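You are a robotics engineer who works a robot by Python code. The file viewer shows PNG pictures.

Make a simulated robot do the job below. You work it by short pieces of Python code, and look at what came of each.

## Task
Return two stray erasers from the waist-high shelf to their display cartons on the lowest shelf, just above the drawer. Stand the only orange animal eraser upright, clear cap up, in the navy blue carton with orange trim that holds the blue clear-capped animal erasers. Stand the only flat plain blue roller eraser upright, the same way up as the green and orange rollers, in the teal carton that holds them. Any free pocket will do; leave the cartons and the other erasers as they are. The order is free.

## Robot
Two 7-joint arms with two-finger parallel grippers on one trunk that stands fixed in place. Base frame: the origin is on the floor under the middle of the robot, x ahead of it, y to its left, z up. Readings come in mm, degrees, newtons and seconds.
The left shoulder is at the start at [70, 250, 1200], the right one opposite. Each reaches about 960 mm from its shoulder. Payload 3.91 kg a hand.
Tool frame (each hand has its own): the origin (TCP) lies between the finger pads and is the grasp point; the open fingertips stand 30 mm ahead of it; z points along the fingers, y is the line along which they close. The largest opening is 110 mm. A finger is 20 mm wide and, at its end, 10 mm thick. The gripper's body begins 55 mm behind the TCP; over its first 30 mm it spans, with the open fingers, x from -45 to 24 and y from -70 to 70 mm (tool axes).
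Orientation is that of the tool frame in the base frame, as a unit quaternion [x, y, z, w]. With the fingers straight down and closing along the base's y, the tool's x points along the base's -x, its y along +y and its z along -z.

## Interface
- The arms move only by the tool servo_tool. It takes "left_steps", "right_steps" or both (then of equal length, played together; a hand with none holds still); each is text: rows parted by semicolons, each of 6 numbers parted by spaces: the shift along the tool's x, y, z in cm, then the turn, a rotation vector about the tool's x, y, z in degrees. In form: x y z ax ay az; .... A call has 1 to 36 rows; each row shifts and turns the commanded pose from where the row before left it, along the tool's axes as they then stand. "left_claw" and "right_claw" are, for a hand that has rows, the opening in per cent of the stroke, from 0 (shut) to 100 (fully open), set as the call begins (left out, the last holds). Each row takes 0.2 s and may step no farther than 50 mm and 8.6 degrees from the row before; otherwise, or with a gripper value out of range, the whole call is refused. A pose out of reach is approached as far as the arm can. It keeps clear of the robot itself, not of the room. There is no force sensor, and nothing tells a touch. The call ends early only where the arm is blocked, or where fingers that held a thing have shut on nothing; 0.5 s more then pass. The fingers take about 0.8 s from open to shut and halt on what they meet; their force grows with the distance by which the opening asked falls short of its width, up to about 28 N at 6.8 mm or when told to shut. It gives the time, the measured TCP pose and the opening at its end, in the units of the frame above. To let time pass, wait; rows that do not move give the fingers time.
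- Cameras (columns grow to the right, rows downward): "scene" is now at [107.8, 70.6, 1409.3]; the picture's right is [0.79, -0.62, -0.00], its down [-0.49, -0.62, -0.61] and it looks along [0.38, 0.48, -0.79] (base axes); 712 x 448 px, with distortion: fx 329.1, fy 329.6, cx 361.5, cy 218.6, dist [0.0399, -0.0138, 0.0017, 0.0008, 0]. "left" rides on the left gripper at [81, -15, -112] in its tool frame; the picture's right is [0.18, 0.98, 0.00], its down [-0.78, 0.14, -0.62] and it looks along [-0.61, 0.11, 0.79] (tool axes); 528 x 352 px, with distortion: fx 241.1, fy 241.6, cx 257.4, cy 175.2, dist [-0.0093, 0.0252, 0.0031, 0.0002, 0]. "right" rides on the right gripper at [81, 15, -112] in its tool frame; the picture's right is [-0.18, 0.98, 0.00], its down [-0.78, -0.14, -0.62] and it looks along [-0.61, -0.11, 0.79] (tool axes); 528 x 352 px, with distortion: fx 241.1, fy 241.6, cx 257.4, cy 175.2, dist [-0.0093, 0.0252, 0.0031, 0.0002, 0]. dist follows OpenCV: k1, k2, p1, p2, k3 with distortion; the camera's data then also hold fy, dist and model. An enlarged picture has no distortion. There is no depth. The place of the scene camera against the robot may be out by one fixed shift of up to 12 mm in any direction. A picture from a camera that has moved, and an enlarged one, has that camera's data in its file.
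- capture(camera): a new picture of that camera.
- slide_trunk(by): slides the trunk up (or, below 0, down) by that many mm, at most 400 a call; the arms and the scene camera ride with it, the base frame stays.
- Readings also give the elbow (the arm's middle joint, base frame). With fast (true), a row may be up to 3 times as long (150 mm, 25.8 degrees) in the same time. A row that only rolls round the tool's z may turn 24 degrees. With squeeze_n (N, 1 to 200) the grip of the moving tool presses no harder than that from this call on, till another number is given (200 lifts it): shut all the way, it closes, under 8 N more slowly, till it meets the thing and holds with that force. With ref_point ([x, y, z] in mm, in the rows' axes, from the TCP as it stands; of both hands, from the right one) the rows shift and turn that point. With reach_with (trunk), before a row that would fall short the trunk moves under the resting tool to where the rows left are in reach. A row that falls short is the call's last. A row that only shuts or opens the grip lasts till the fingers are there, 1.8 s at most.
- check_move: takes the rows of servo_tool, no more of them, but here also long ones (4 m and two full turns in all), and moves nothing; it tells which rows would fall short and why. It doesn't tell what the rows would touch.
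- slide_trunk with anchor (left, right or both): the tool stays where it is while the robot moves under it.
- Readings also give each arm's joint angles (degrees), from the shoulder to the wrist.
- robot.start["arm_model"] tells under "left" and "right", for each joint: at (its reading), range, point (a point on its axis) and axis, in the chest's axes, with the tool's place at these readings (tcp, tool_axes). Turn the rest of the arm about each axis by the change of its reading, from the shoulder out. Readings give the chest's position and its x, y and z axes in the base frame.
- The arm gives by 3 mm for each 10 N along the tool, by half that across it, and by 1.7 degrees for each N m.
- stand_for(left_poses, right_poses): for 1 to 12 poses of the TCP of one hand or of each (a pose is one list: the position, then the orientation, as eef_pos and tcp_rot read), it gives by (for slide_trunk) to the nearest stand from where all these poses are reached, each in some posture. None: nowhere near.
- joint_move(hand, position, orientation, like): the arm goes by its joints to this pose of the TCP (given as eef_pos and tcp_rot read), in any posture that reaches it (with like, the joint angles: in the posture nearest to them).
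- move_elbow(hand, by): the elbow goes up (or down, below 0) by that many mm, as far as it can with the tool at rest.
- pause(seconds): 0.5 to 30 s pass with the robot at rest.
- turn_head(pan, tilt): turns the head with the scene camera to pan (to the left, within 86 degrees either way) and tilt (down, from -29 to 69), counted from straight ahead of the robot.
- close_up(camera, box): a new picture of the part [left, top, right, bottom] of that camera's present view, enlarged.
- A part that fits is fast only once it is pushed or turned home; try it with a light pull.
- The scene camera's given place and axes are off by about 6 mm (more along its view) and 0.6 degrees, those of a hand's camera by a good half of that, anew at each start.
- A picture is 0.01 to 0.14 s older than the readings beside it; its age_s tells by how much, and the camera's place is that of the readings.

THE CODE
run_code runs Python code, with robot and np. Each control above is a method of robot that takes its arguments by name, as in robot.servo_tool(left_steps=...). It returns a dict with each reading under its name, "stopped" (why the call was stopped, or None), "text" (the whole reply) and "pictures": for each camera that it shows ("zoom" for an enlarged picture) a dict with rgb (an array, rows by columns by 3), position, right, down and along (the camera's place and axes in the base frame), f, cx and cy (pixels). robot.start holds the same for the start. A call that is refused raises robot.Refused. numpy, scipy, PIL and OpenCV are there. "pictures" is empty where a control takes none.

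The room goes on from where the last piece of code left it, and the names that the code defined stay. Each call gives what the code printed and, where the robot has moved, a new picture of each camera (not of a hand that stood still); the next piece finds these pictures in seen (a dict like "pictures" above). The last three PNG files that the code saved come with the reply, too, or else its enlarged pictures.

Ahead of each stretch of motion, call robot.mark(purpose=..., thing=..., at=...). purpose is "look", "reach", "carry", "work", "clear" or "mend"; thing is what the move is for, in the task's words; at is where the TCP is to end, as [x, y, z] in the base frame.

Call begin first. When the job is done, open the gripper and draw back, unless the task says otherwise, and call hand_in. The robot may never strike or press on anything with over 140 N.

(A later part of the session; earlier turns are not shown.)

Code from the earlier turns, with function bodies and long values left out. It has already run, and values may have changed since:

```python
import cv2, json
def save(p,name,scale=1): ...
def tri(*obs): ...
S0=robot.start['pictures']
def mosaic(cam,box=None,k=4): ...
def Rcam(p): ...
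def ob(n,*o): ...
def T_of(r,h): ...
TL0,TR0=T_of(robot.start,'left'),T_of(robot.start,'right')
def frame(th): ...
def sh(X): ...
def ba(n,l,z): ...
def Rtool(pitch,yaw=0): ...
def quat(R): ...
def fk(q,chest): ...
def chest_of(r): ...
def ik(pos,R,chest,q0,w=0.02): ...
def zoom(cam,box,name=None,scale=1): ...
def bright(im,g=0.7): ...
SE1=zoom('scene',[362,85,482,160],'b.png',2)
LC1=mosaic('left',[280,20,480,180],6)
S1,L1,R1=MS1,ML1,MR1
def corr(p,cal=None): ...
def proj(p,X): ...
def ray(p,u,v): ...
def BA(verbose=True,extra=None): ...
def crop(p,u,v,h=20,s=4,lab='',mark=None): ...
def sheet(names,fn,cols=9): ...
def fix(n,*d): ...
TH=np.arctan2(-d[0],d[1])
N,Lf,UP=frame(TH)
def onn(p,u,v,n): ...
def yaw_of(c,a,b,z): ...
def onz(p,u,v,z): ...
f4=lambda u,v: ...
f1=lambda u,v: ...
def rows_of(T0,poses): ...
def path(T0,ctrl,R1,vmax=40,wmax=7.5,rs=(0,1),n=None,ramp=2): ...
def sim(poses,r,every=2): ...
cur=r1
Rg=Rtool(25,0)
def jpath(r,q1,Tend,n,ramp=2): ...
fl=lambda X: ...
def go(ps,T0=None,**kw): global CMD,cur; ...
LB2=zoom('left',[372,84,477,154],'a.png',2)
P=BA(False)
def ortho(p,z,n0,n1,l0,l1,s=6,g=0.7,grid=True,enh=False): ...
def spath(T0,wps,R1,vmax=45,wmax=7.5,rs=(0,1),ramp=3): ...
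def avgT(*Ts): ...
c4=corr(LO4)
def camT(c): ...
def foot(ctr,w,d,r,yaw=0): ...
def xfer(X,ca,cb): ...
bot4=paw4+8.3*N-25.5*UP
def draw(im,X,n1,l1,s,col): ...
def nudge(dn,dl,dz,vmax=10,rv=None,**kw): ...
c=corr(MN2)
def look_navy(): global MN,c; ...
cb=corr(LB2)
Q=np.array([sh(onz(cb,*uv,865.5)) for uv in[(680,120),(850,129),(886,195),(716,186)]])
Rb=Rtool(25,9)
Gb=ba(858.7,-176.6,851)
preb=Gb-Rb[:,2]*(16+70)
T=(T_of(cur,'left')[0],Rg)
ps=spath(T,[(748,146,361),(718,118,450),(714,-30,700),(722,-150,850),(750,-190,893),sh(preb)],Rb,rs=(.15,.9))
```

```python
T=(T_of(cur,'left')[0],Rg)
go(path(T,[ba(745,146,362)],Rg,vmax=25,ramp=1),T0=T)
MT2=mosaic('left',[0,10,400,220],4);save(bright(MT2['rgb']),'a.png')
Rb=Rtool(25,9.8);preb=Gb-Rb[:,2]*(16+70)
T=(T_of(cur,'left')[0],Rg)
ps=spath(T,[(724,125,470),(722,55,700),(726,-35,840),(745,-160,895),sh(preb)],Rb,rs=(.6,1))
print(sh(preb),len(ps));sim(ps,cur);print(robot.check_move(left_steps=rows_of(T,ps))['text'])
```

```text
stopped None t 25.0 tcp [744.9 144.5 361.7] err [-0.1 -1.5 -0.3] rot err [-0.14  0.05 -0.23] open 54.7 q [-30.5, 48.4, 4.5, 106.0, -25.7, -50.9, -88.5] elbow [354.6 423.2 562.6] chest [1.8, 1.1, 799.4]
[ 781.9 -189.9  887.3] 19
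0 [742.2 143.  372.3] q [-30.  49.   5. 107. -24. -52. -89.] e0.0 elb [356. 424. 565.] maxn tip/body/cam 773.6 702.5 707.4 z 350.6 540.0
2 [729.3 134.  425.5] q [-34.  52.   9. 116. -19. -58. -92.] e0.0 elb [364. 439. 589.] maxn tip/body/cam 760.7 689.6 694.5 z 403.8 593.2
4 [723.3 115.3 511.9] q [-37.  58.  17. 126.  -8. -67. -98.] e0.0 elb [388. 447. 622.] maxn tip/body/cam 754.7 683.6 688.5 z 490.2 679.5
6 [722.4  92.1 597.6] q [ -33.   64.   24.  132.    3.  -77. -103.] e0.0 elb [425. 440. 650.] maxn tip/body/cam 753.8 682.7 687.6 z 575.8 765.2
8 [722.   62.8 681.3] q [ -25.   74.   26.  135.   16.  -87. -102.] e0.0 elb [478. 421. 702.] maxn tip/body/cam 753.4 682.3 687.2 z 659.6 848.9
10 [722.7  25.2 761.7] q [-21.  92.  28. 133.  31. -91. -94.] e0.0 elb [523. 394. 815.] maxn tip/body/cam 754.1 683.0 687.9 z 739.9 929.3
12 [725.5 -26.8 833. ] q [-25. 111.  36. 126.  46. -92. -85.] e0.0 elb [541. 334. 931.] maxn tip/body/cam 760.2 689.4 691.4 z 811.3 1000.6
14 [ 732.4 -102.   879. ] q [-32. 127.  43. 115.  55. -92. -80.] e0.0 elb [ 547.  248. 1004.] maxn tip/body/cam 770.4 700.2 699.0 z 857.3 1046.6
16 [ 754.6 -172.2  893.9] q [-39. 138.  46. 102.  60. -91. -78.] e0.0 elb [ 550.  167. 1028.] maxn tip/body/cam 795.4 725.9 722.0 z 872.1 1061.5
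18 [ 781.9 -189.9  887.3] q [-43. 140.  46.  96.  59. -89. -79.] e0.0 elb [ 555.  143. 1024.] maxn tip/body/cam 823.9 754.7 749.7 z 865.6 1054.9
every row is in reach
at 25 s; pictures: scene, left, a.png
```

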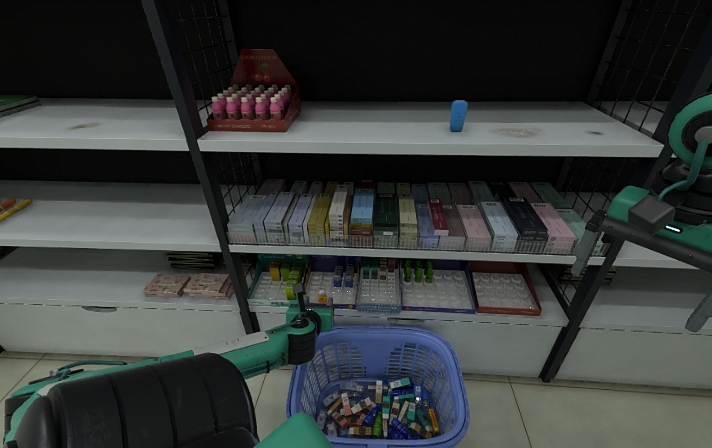

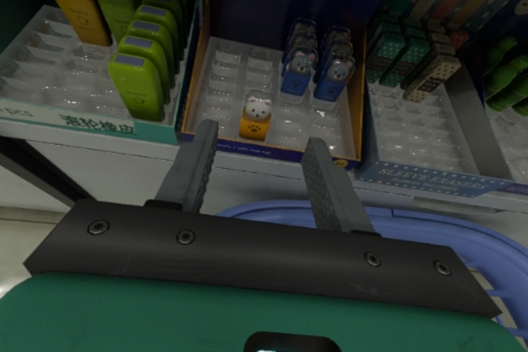

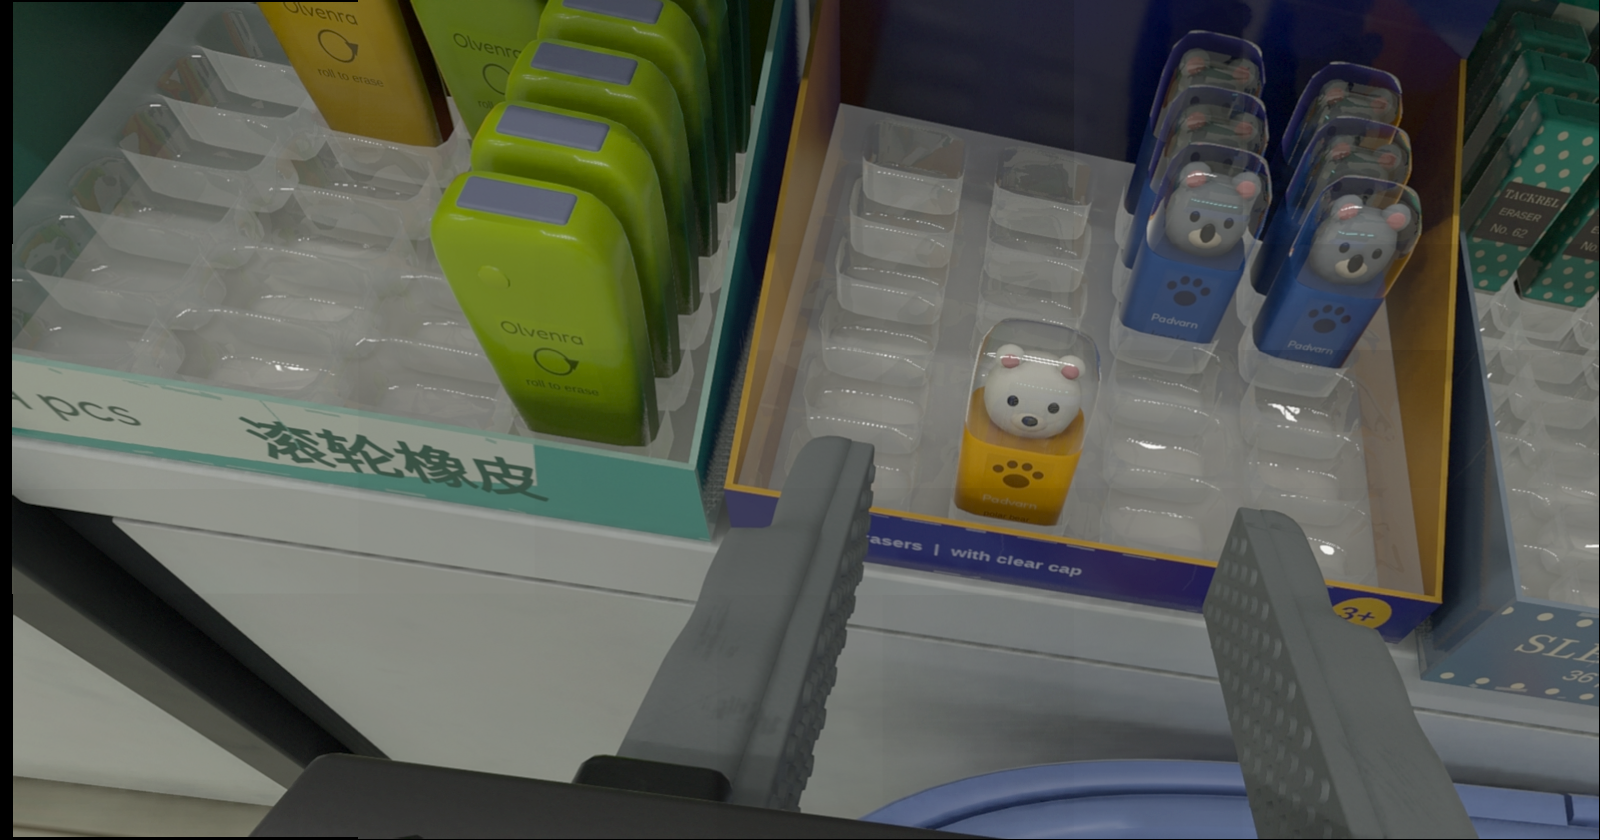

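```python
robot.mark(purpose='reach',thing='blue roller eraser',at=fl(Gb-Rb[:,2]*16))
go(ps,T0=T)
LB3=zoom('left',[198,68,330,156],'a.png',2)
print(proj(corr(LB3),[P['btop'],P['blogo']]))
```

```text
stopped None t 29.4 tcp [ 782.8 -187.1  886.3] err [ 0.9  2.8 -1. ] rot err [-0.06 -0.1  -0.38] open 54.7 q [-41.8, 139.5, 46.6, 97.2, 59.0, -89.5, -78.8] elbow [ 557.1  148.5 1026.6] chest [2.4, 0.9, 799.6]
[[558.86174657 225.14955541]
 [498.05505516 480.65992936]]
at 29 s; pictures: scene, left, a.png
```

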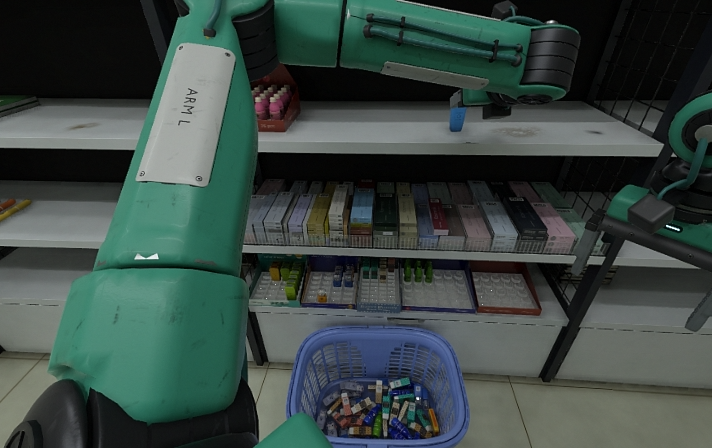

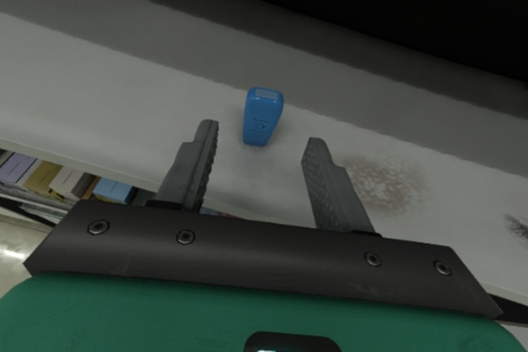

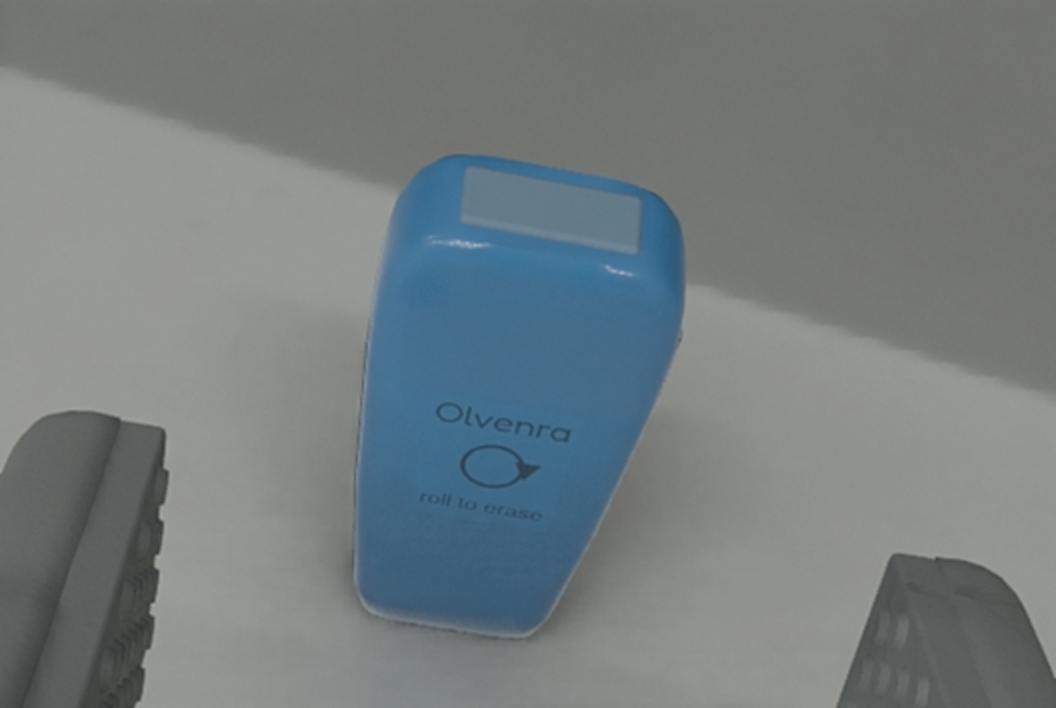

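```python
p0=S0['left'];CT_p=TL0[1].T@(p0['position']-TL0[0]);CT_R=TL0[1].T@Rcam(p0);print(CT_p)
CT_p=np.array([80.6,-14.7,-111.8])
def toolT(p):
    R=Rcam(p)@CT_R.T;return np.array(p['position'])-R@CT_p,R
c=corr(LB3);top=onz(c,552,208,865.5);print(sh(top),sh(onz(c,493,466.5,835.1)),yaw_of(c,(466,167),(642,198),865.5),yaw_of(c,(460,220),(638,253),865.5),yaw_of(c,(380,615),(522,637),801))
print('tri',sh(tri((c,552,208),(corr(SE1),1164,201))[0]))
Tp=toolT(LB3);print(sh(Tp[0]),sh(cur['left_eef_pos']))
top=(top+tri((c,552,208),(corr(SE1),1164,201))[0])/2
top=onz(c,552,208,top[2])
tg=top-14.5*UP-Rb[:,2]*16;print(sh(tg))
T=(Tp[0],Rb)
go(path(T,[tg],Rb,vmax=22),T0=T)
LB4=zoom('left',[192,115,324,203],'a.png',2);c=corr(LB4)
print(proj(c,[top,top-30.4*UP-7.2*frame(TH+np.radians(9.8))[0]]))
```

```text
[  80.1  -14.4 -111.8]
[ 860.6 -175.4  865.5] [ 853.1 -176.7  835.1] 10.5 9.2 9.9
tri [ 860.1 -176.2  865.5]
[ 781.7 -187.2  886.8] [ 782.8 -187.1  886.3]
[ 846.3 -177.9  857.8]
stopped None t 31.8 tcp [ 845.9 -178.6  858.4] err [-0.4 -0.8  0.6] rot err [-0.06 -0.1  -0.38] open 54.7 q [-45.9, 138.4, 43.8, 89.6, 55.8, -81.6, -81.1] elbow [ 570.9  143.6 1002.1] chest [2.5, 1.0, 799.6]
[[585.96327998 207.88825574]
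 [507.61754054 499.12399434]]
at 32 s; pictures: scene, left, a.png
```

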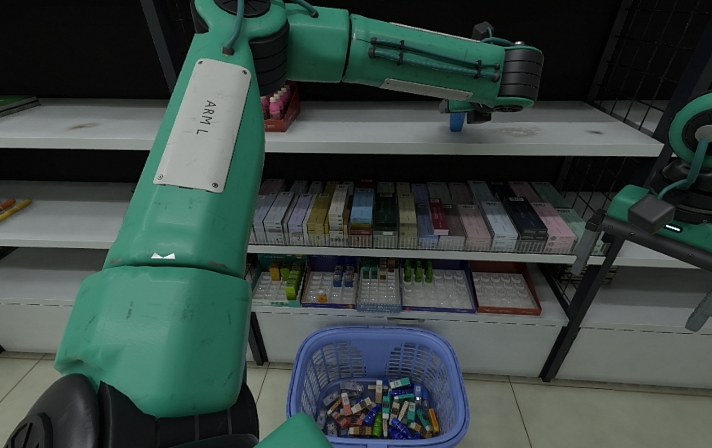

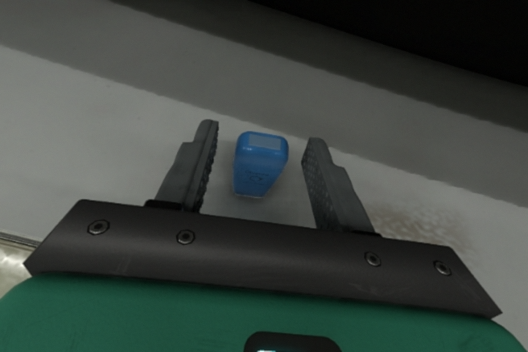

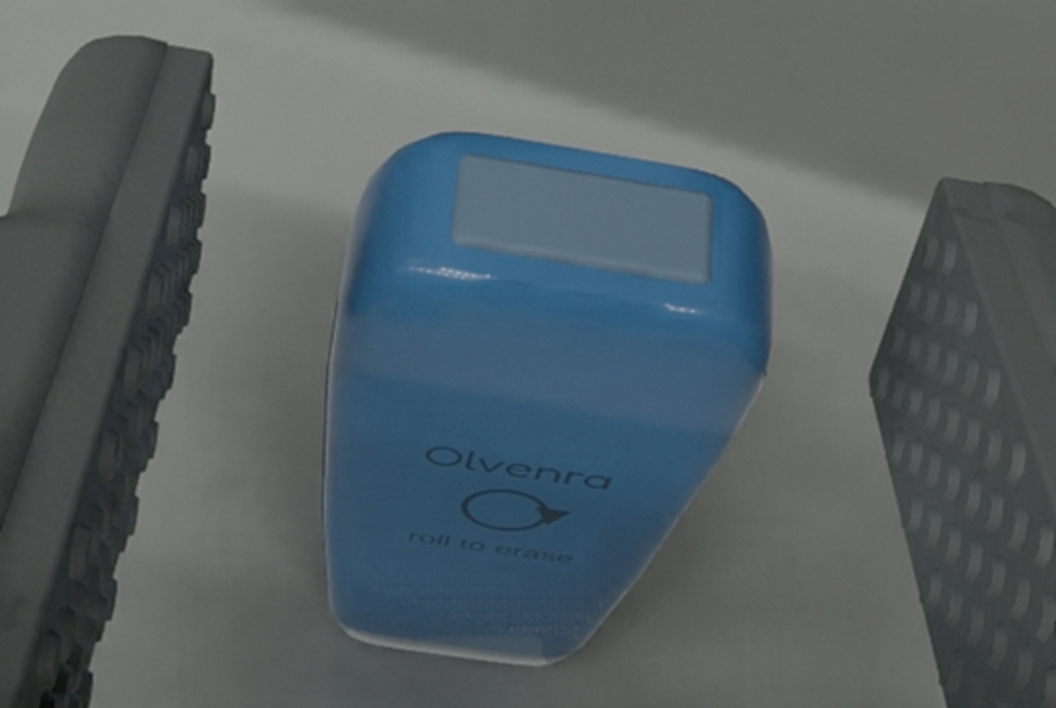

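```python
go([T_of(cur,'left')],left_claw=0,squeeze_n=12)
LB5=zoom('left',[192,115,324,203],'a.png',2);TB5=toolT(LB5);print(sh(TB5[0]))
SB5=zoom('scene',[400,80,520,155],'b.png',1.5)
```

```text
stopped None t 33.7 tcp [ 846.  -178.6  858.9] err [0.1 0.1 0.5] rot err [-0.04  0.38  0.07] open 30.1 q [-45.9, 138.4, 43.9, 89.4, 56.2, -81.6, -81.5] elbow [ 568.9  148.9 1005.7] chest [2.4, 0.9, 799.6]
[ 845.3 -180.4  856.9]
at 34 s; pictures: scene, left, a.png, b.png
```

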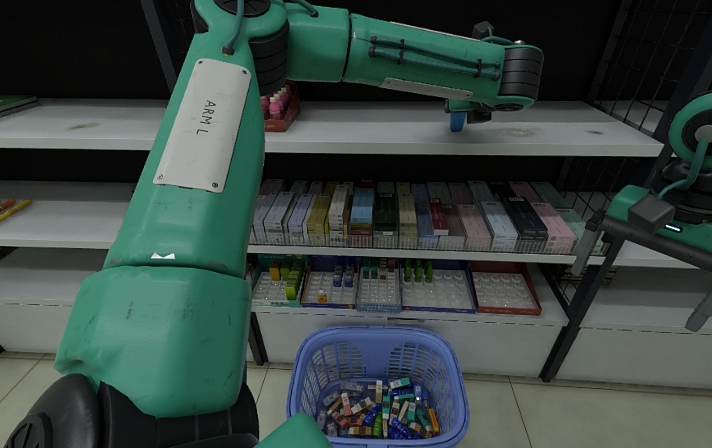

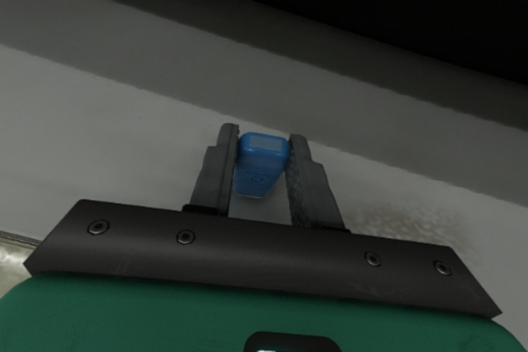

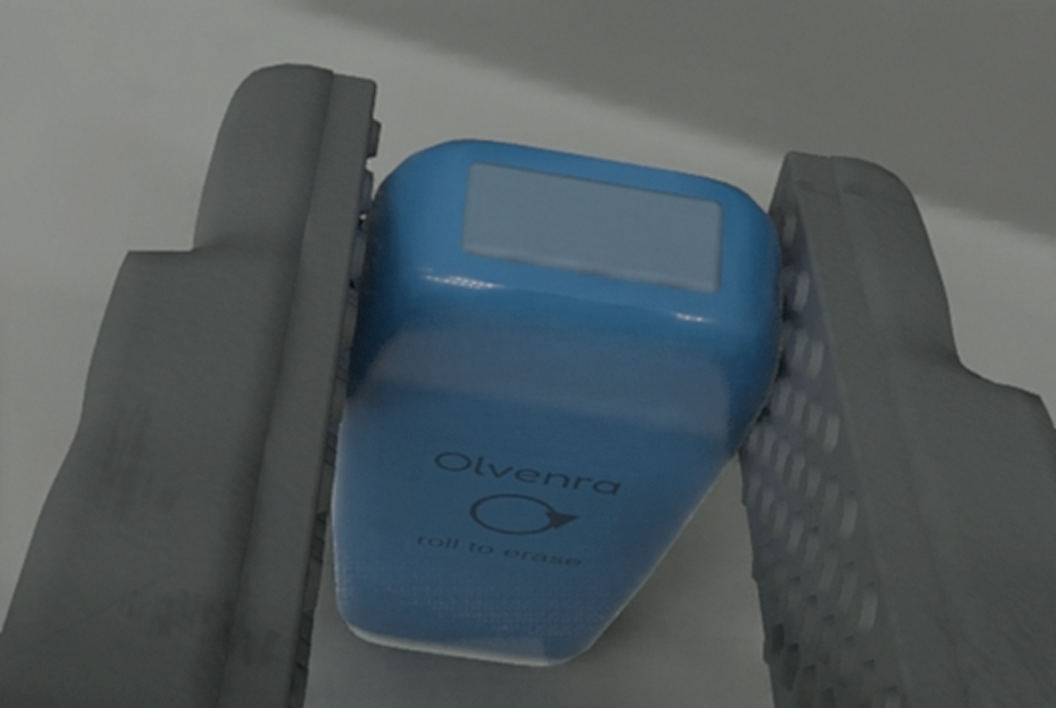

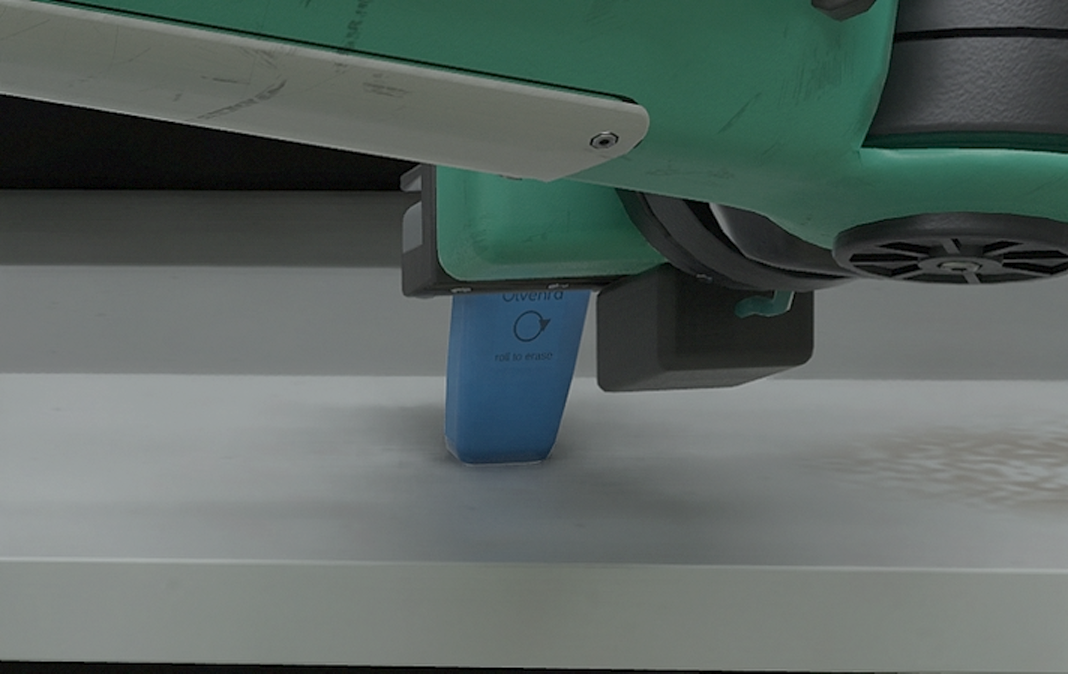

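```python
print('post foot',[sh(onz(corr(S1),*uv,0)) for uv in[(233,851),(254,852)]],[sh(onz(corr(LC1),*uv,0)) for uv in[(580,12),(582,36)]],[sh(onz(corr(L1),*uv,0)) for uv in[(831,66),(852,52)]])
c5=corr(LB5)
Q=np.array([onz(c5,*uv,865.5) for uv in[(470,163),(722,203),(718,292),(461,251)]]);print(sh(Q),np.linalg.norm(Q[0]-Q[1]),np.linalg.norm(Q[2]-Q[3]))
top5=Q.mean(0);print(sh(top5),sh(onz(c5,513,514,835.1)),sh(onz(c5,465,657,800.5)))
T=(np.mean([TB5[0],T_of(cur,'left')[0]],0),Rb)
ps=spath(T,[(836,-181,876),(775,-172,888),(730,-60,848),(720,50,700),(720,200,520),(735,290,420),(765,308,393),(805,311.2,383)],Rg,rs=(0.05,.4))
print(len(ps));sim(ps,cur);print(robot.check_move(left_steps=rows_of(T,ps))['text'])
```

```text
post foot [array([785.7, 394.5,   0. ]), array([785.9, 369.8,   0. ])] [array([788.7, 372.6,   0. ]), array([799.4, 370.3,   0. ])] [array([789.3, 373.5,   0. ]), array([789.4, 394.1,   0. ])]
[[ 859.3 -168.3  865.5]
 [ 862.4 -185.4  865.5]
 [ 855.2 -186.6  865.5]
 [ 852.4 -169.6  865.5]] 17.364328126326622 17.263888184006944
[ 857.3 -177.5  865.5] [ 850.5 -178.6  835.1] [ 852.1 -179.1  800.5]
23
0 [ 841.9 -180.5  867.9] q [-46. 139.  44.  88.  57. -82. -82.] e0.0 elb [ 567.  141. 1006.] maxn tip/body/cam 883.9 814.7 809.7 z 846.1 1035.5
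2 [ 794.3 -176.7  886.4] q [-42. 138.  45.  96.  58. -87. -80.] e0.0 elb [ 557.  156. 1021.] maxn tip/body/cam 835.6 766.2 761.8 z 864.6 1054.0
4 [ 743.5 -118.   873. ] q [-34. 129.  43. 112.  55. -91. -78.] e0.0 elb [ 550.  229. 1009.] maxn tip/body/cam 781.8 711.7 710.2 z 851.3 1040.6
6 [727.7 -43.5 835.3] q [-28. 114.  37. 124.  47. -92. -82.] e0.0 elb [545. 315. 949.] maxn tip/body/cam 763.1 692.4 693.8 z 813.5 1002.9
8 [721.8   6.9 766.4] q [-26.  98.  31. 132.  34. -91. -88.] e0.0 elb [534. 375. 854.] maxn tip/body/cam 754.0 683.0 687.2 z 744.7 934.0
10 [720.   54.1 694.8] q [-31.  80.  31. 135.  19. -87. -97.] e0.0 elb [492. 419. 742.] maxn tip/body/cam 751.4 680.3 685.2 z 673.1 862.5
12 [720.  108.  628.1] q [ -41.   65.   35.  134.    9.  -77. -104.] e0.0 elb [418. 453. 670.] maxn tip/body/cam 751.4 680.3 685.2 z 606.4 795.8
14 [720.  163.3 562.5] q [ -49.   54.   37.  130.    1.  -64. -106.] e0.0 elb [346. 474. 641.] maxn tip/body/cam 751.4 680.3 685.2 z 540.8 730.1
16 [720.7 219.9 498. ] q [ -53.   47.   36.  123.   -6.  -50. -104.] e0.0 elb [291. 482. 626.] maxn tip/body/cam 752.1 681.0 685.9 z 476.3 665.7
18 [730.5 277.7 435.5] q [ -52.   42.   34.  112.  -12.  -36. -103.] e0.0 elb [261. 478. 609.] maxn tip/body/cam 761.9 690.8 695.7 z 413.8 603.1
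20 [773.7 309.2 389.6] q [ -46.   43.   31.   98.  -14.  -28. -102.] e0.0 elb [285. 462. 588.] maxn tip/body/cam 805.1 734.0 738.9 z 367.8 557.2
22 [805.  311.2 383. ] q [ -41.   46.   28.   93.  -13.  -26. -101.] e0.0 elb [313. 454. 586.] maxn tip/body/cam 836.4 765.3 770.2 z 361.3 550.6
every row is in reach
at 34 s; pictures: scene
```

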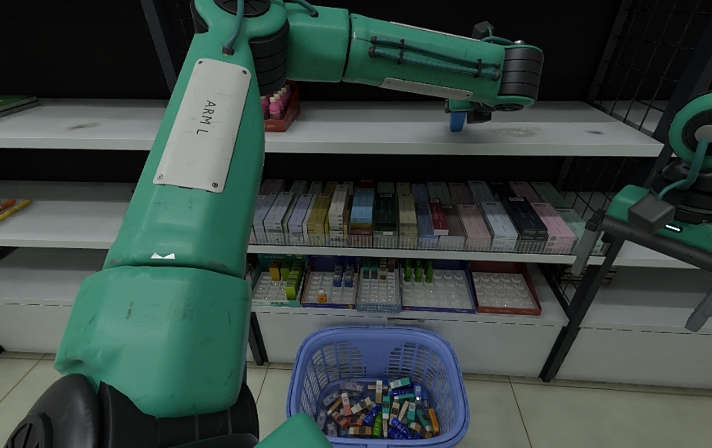

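```python
robot.mark(purpose='carry',thing='blue roller eraser',at=fl(ba(807,311.2,343)))
go(ps,T0=T)
bot5=top5-65.3*UP
def look_teal():
    global MT,c,LZ
    MT=mosaic('left',[150,50,410,230],6);c=corr(MT)
    b=xfer(bot5,c5,c);print('bottom now',sh(b),'axis',sh((xfer(bot5+100*UP,c5,c)-b)))
    im=ortho(MT,300,790,940,205,380,s=8,enh=3)
    draw(im,xfer(foot(bot5,25,14,4,9.8),c5,c),940,380,8,(255,0,0))
    save(im,'a.png');LZ=zoom('left',[192,115,324,203],'b.png',2)
look_teal()
```

```text
stopped None t 38.8 tcp [804.7 312.6 384.6] err [-0.3  1.4  1.6] rot err [-0.19  0.07 -0.14] open 30.1 q [-41.1, 44.0, 30.5, 93.9, -9.5, -25.7, -106.9] elbow [304.9 450.8 578.4] chest [2.0, 1.4, 798.2]
bottom now [818.2 312.  327.7] axis [ -0.2   0.3 100. ]
at 39 s; pictures: scene, left, a.png, b.png
```

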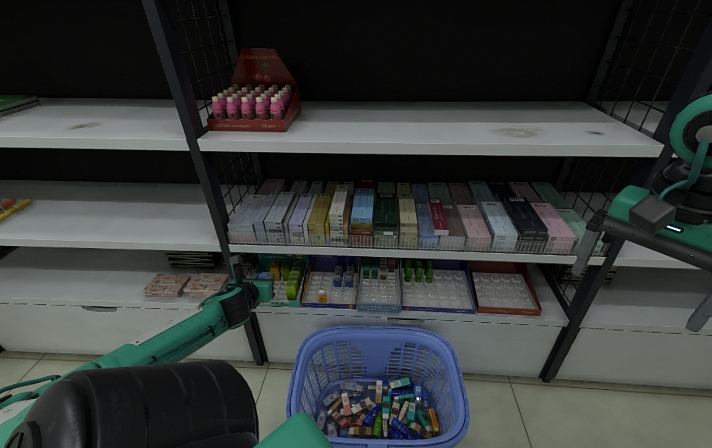

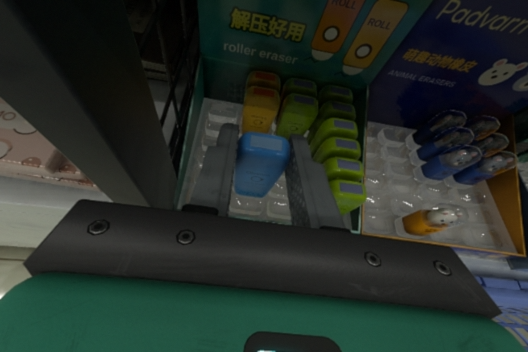

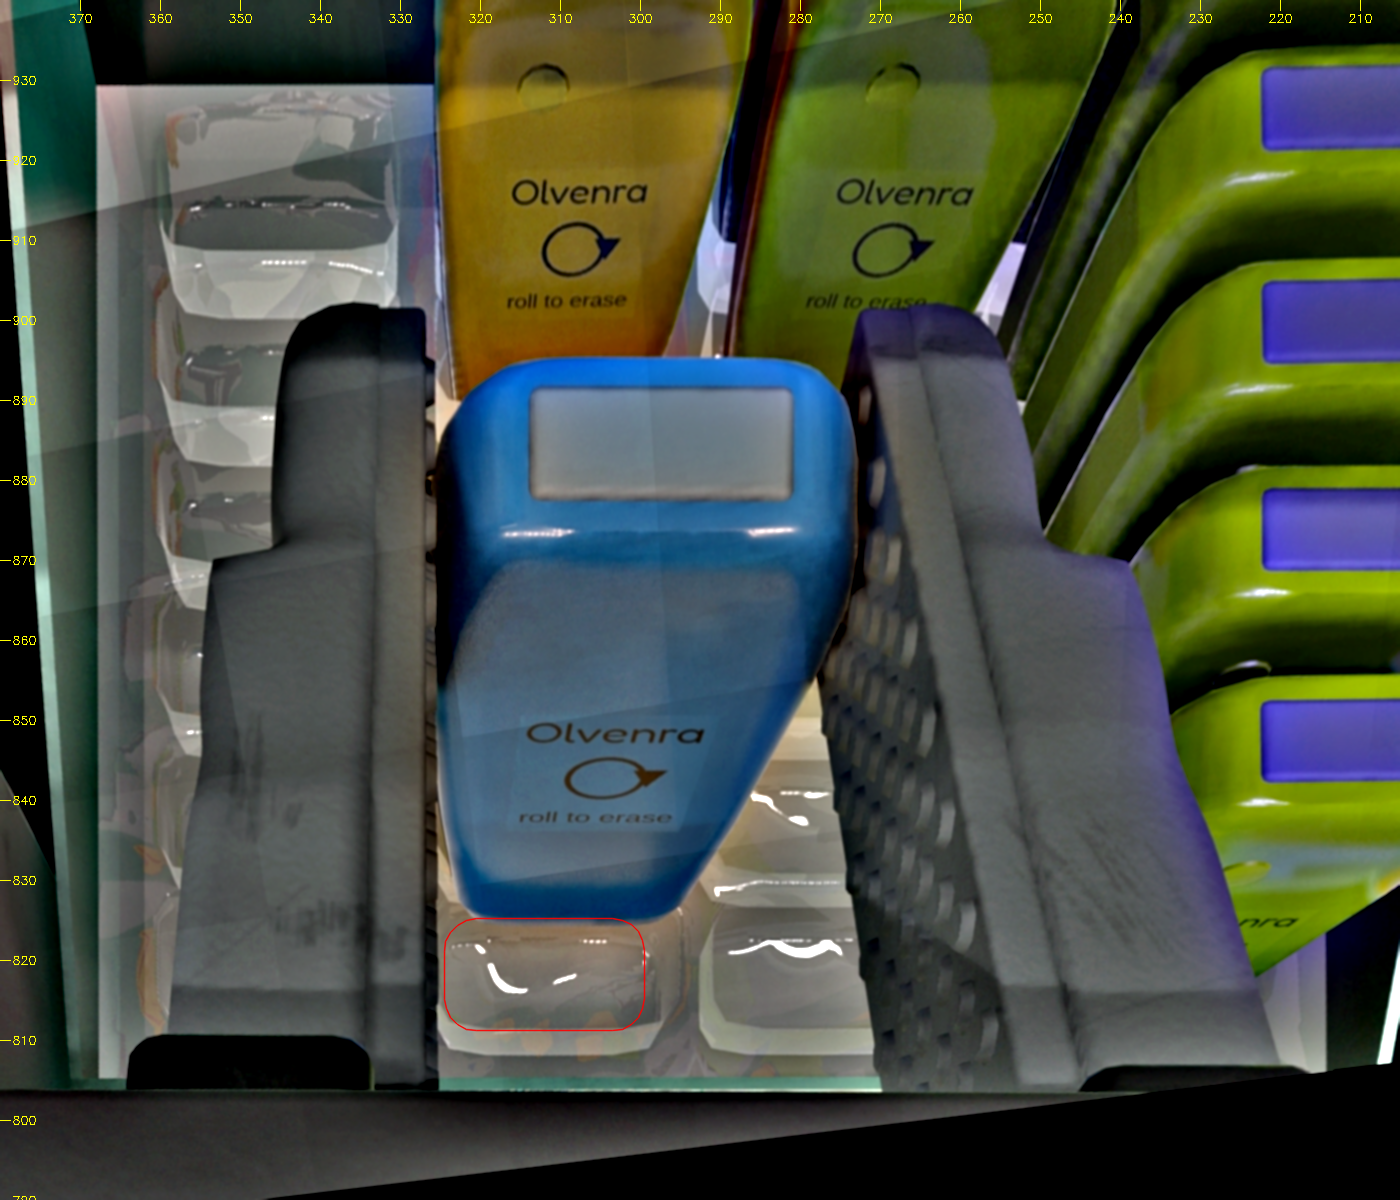

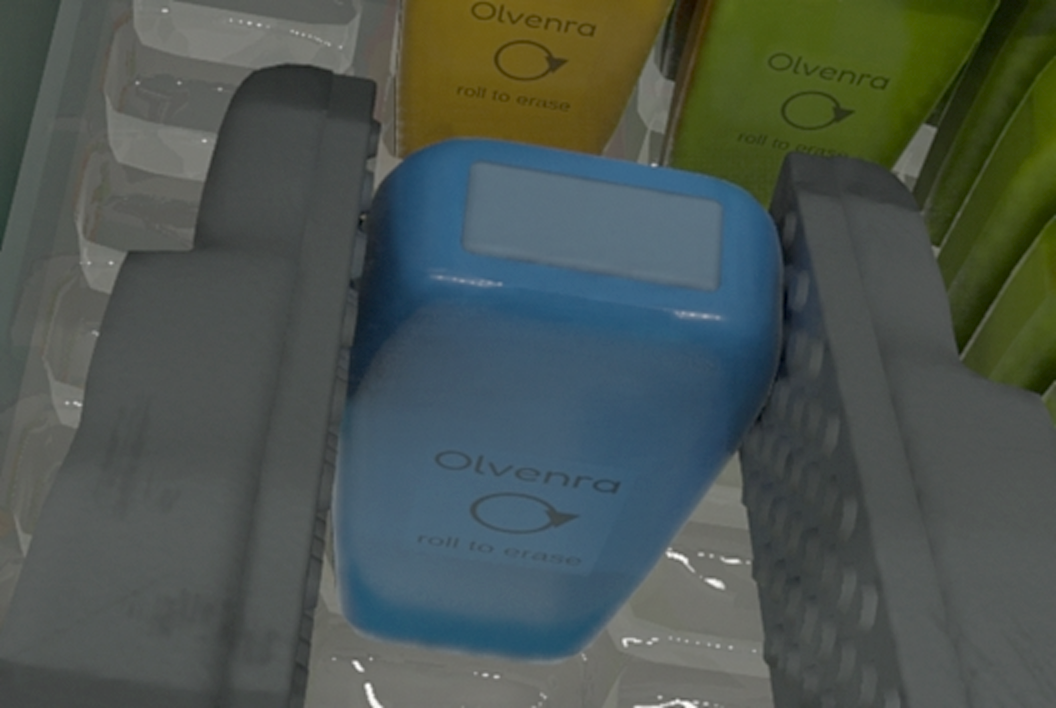

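```python
nudge(1.5,-1.4,-25)
look_teal()
```

```text
stopped None t 40.7 tcp [808.2 310.2 359.6] err [ 2.  -0.9  0. ] rot err [-0.14  0.05 -0.23] open 30.1 q [-37.3, 42.2, 28.1, 90.1, -12.7, -23.4, -106.7] elbow [304.9 438.3 559.8] chest [2.1, 1.4, 798.2]
bottom now [820.2 310.3 301.4] axis [ -0.3   0.  100. ]
at 41 s; pictures: scene, left, a.png, b.png
```

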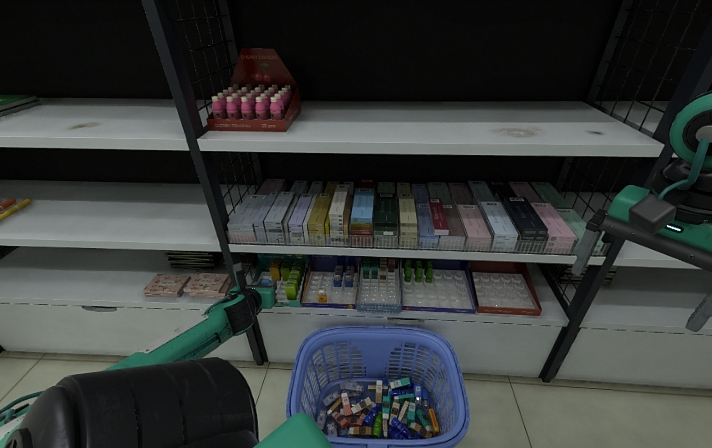

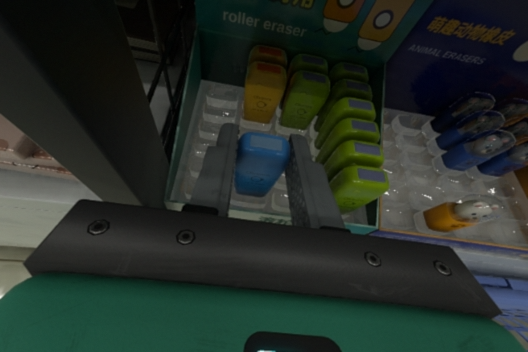

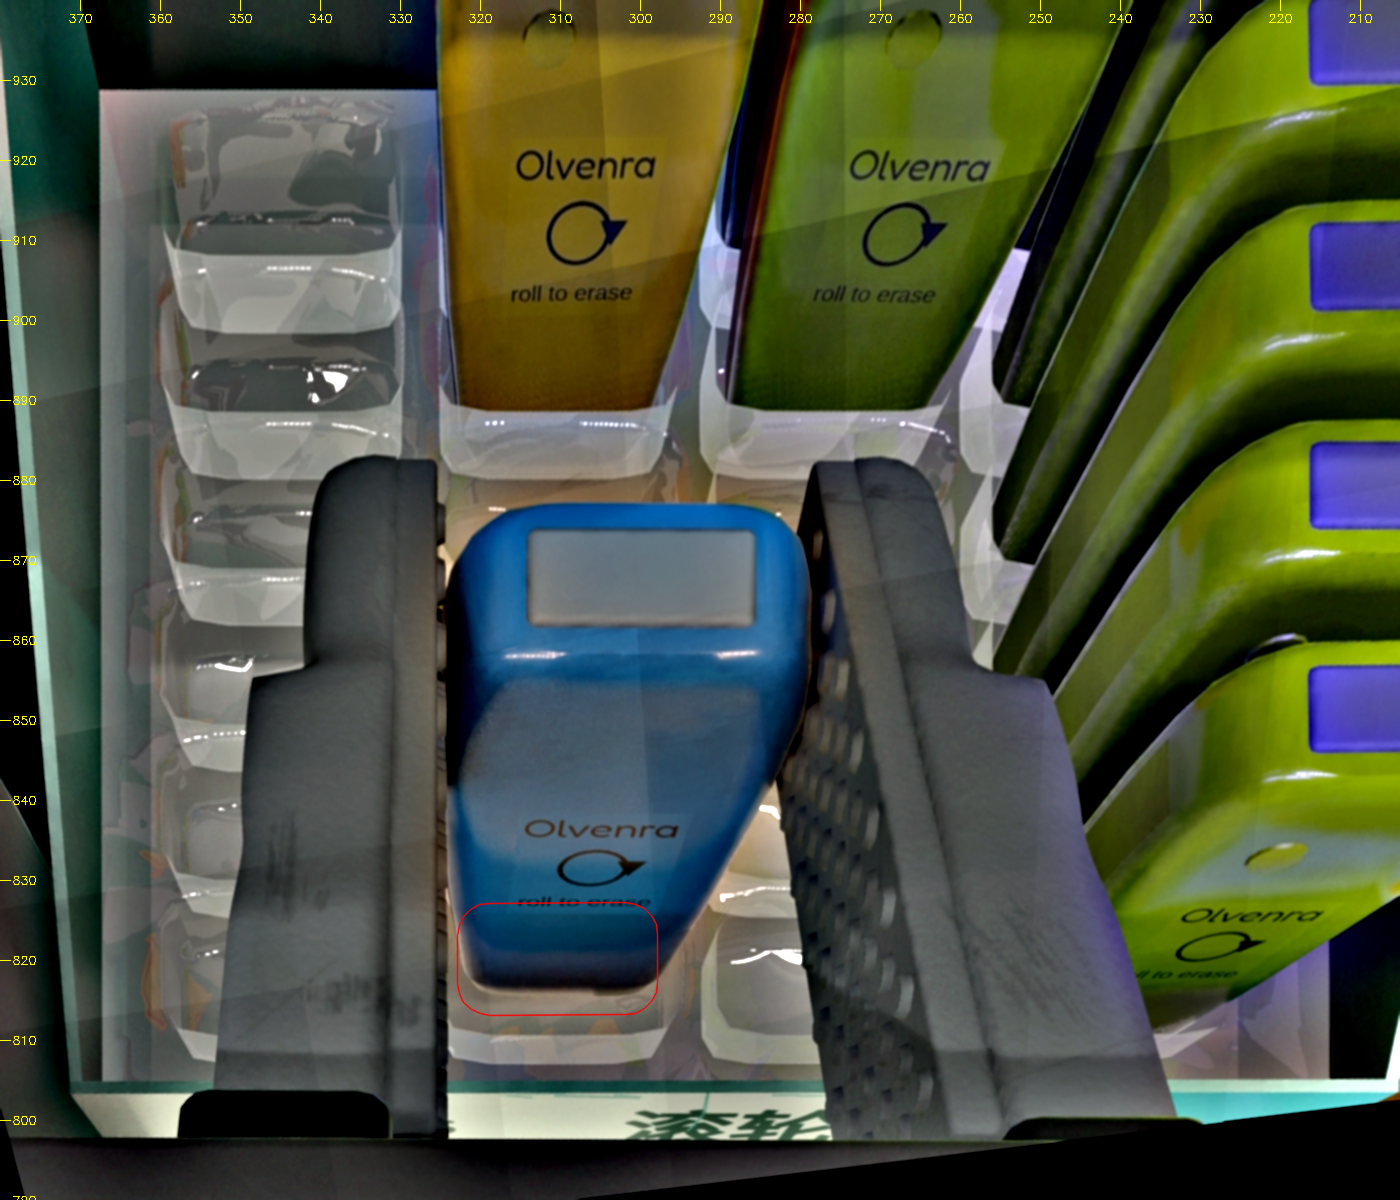

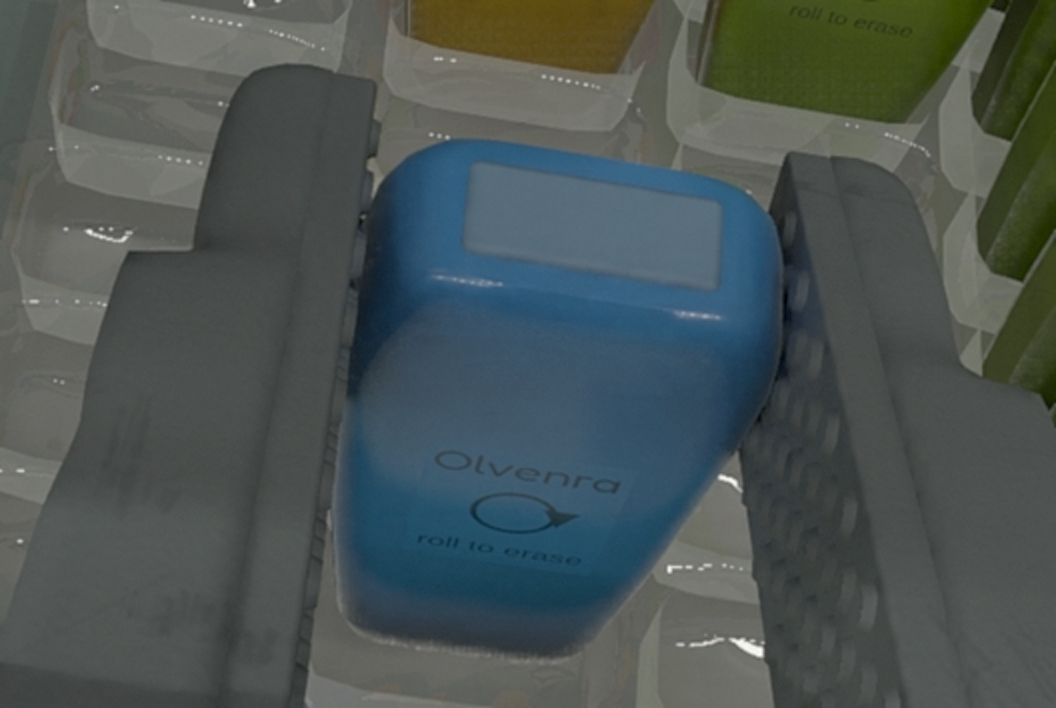

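```python
p=T_of(cur,'left')[0];R=CMD[1]
go([(p+ba(*d),R) for d in[(-0.8,0,-2),(-1.0,0,-7),(-1.1,0,-12.5),(-1.1,0,-16.2)]],T0=(p,R))
look_teal()
```

```text
stopped None t 41.8 tcp [806.9 308.2 347.6] err [-0.2 -2.1  4.2] rot err [-0.13 -0.51 -0.37] open 30.8 q [-35.5, 40.7, 27.6, 88.3, -14.9, -21.7, -106.6] elbow [303.7 431.3 547.1] chest [1.9, -0.2, 798.7]
bottom now [819.2 310.3 292.2] axis [ -1.2   0.1 100. ]
at 42 s; pictures: scene, left, a.png, b.png
```

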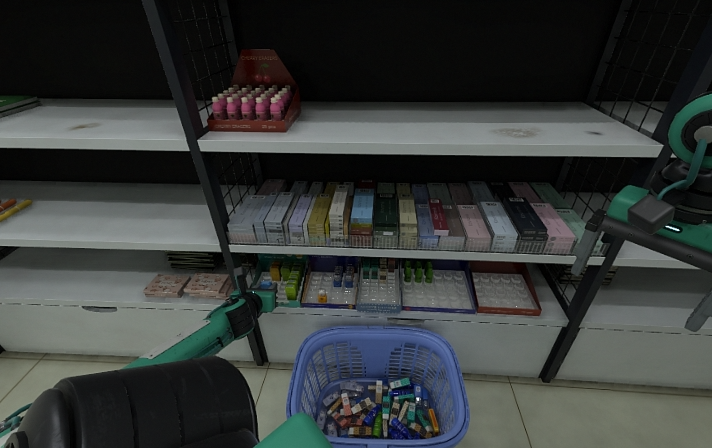

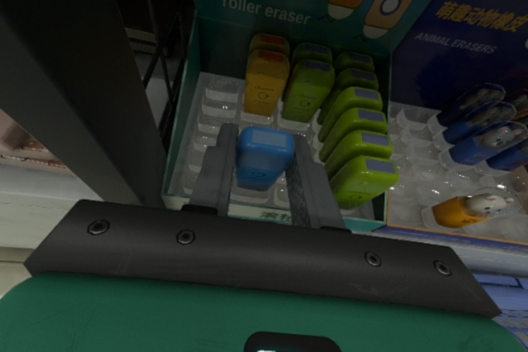

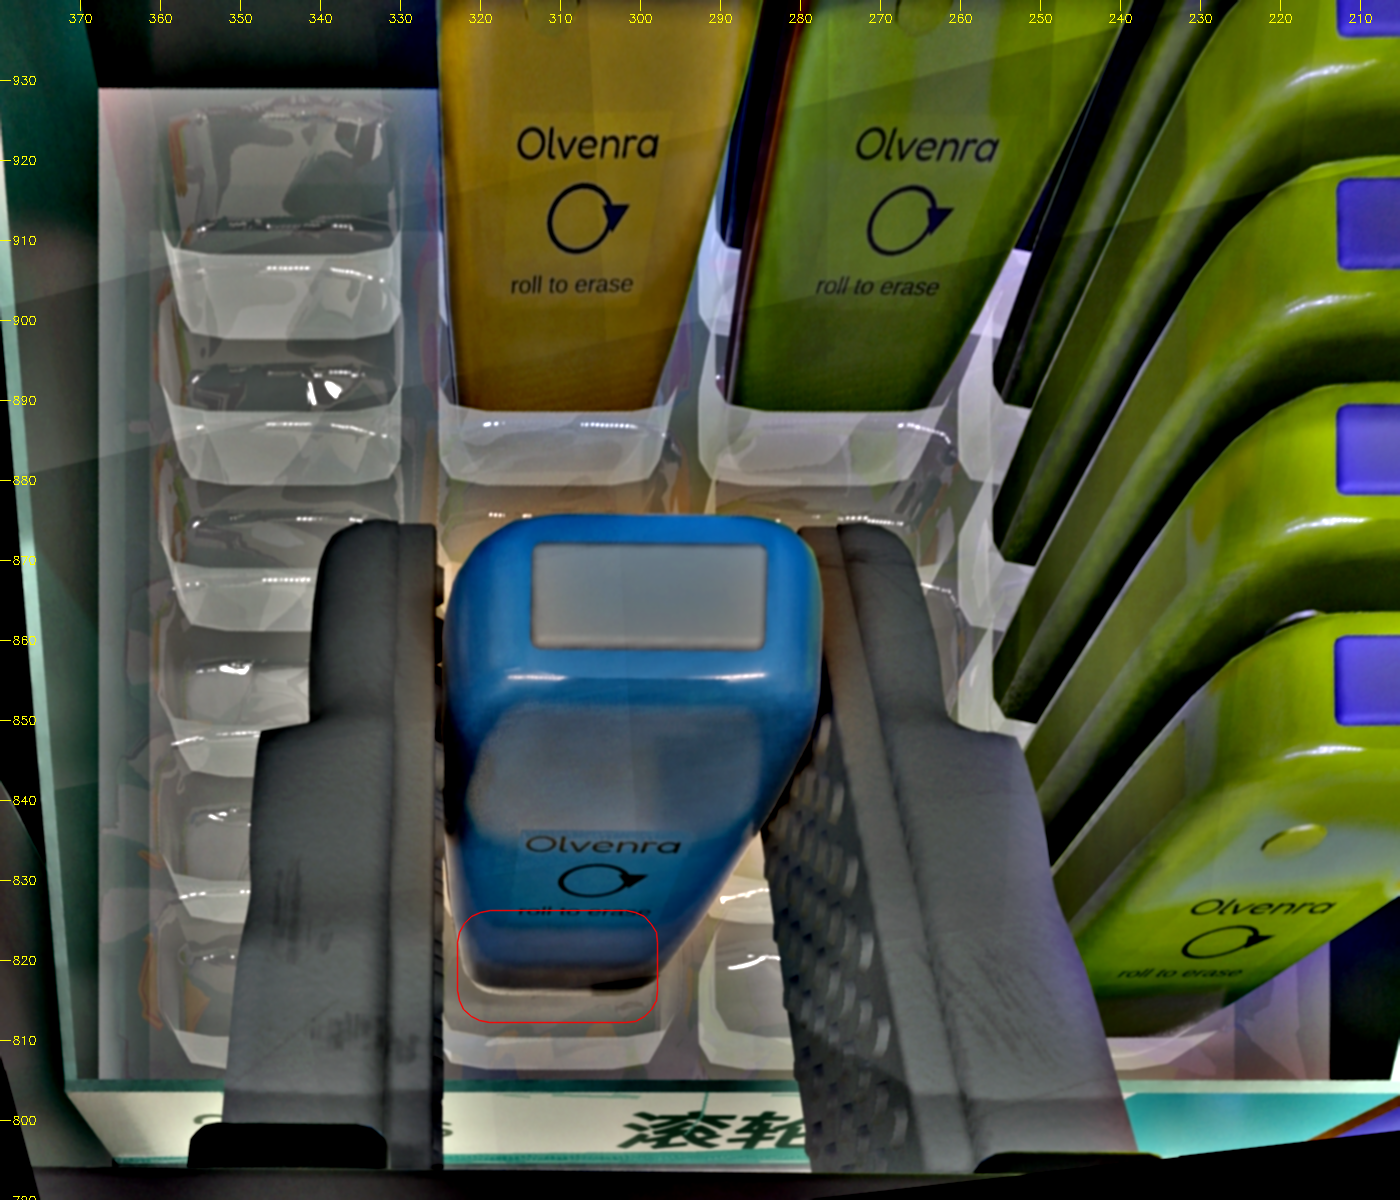

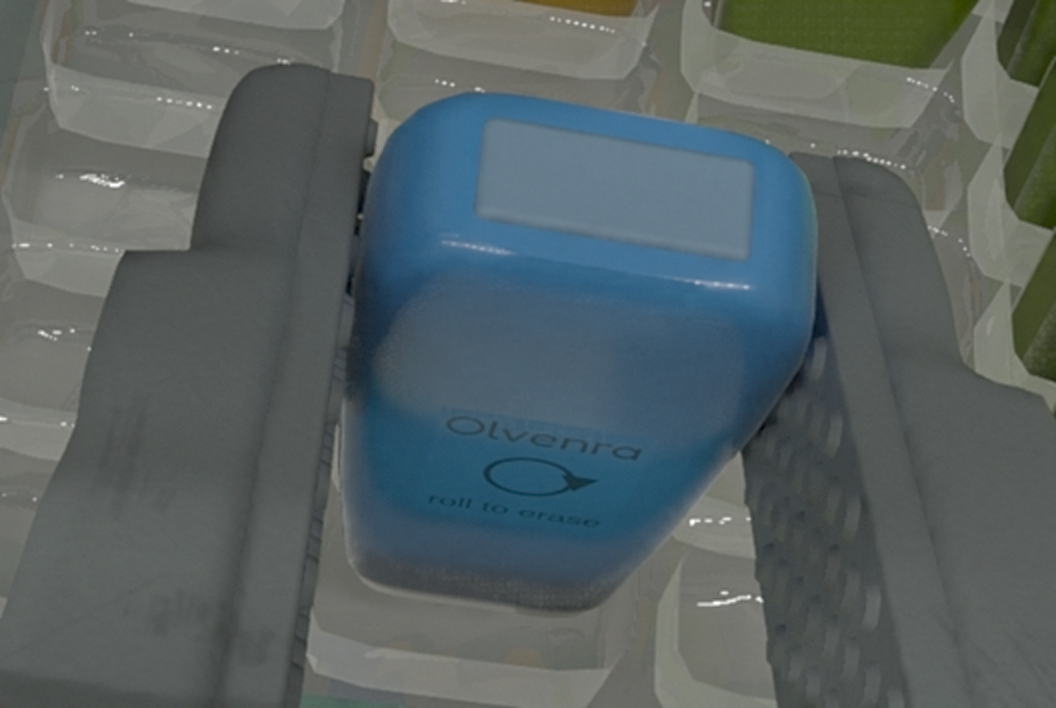

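```python
MT5,LZ5=MT,LZ
F5=zoom('left',[214,160,302,219],None,3)
f=cv2.GaussianBlur(F5['rgb'].astype(float),(0,0),2);b_=cv2.GaussianBlur(f,(0,0),60);save(bright((b_+3*(f-b_)).clip(0,255).astype('uint8')),'a.png')
W5=mosaic('left',[170,20,420,230],6);save(bright(W5['rgb'],.6),'b.png')
zoom('scene',[215,250,335,325],'c.png',2)
print(sh(corr(W5)['position']),sh(toolT(W5)[0]))
```

```text
[743.2 327.1 461.1] [806.3 309.6 348.7]
at 42 s; pictures: a.png, b.png, c.png
```

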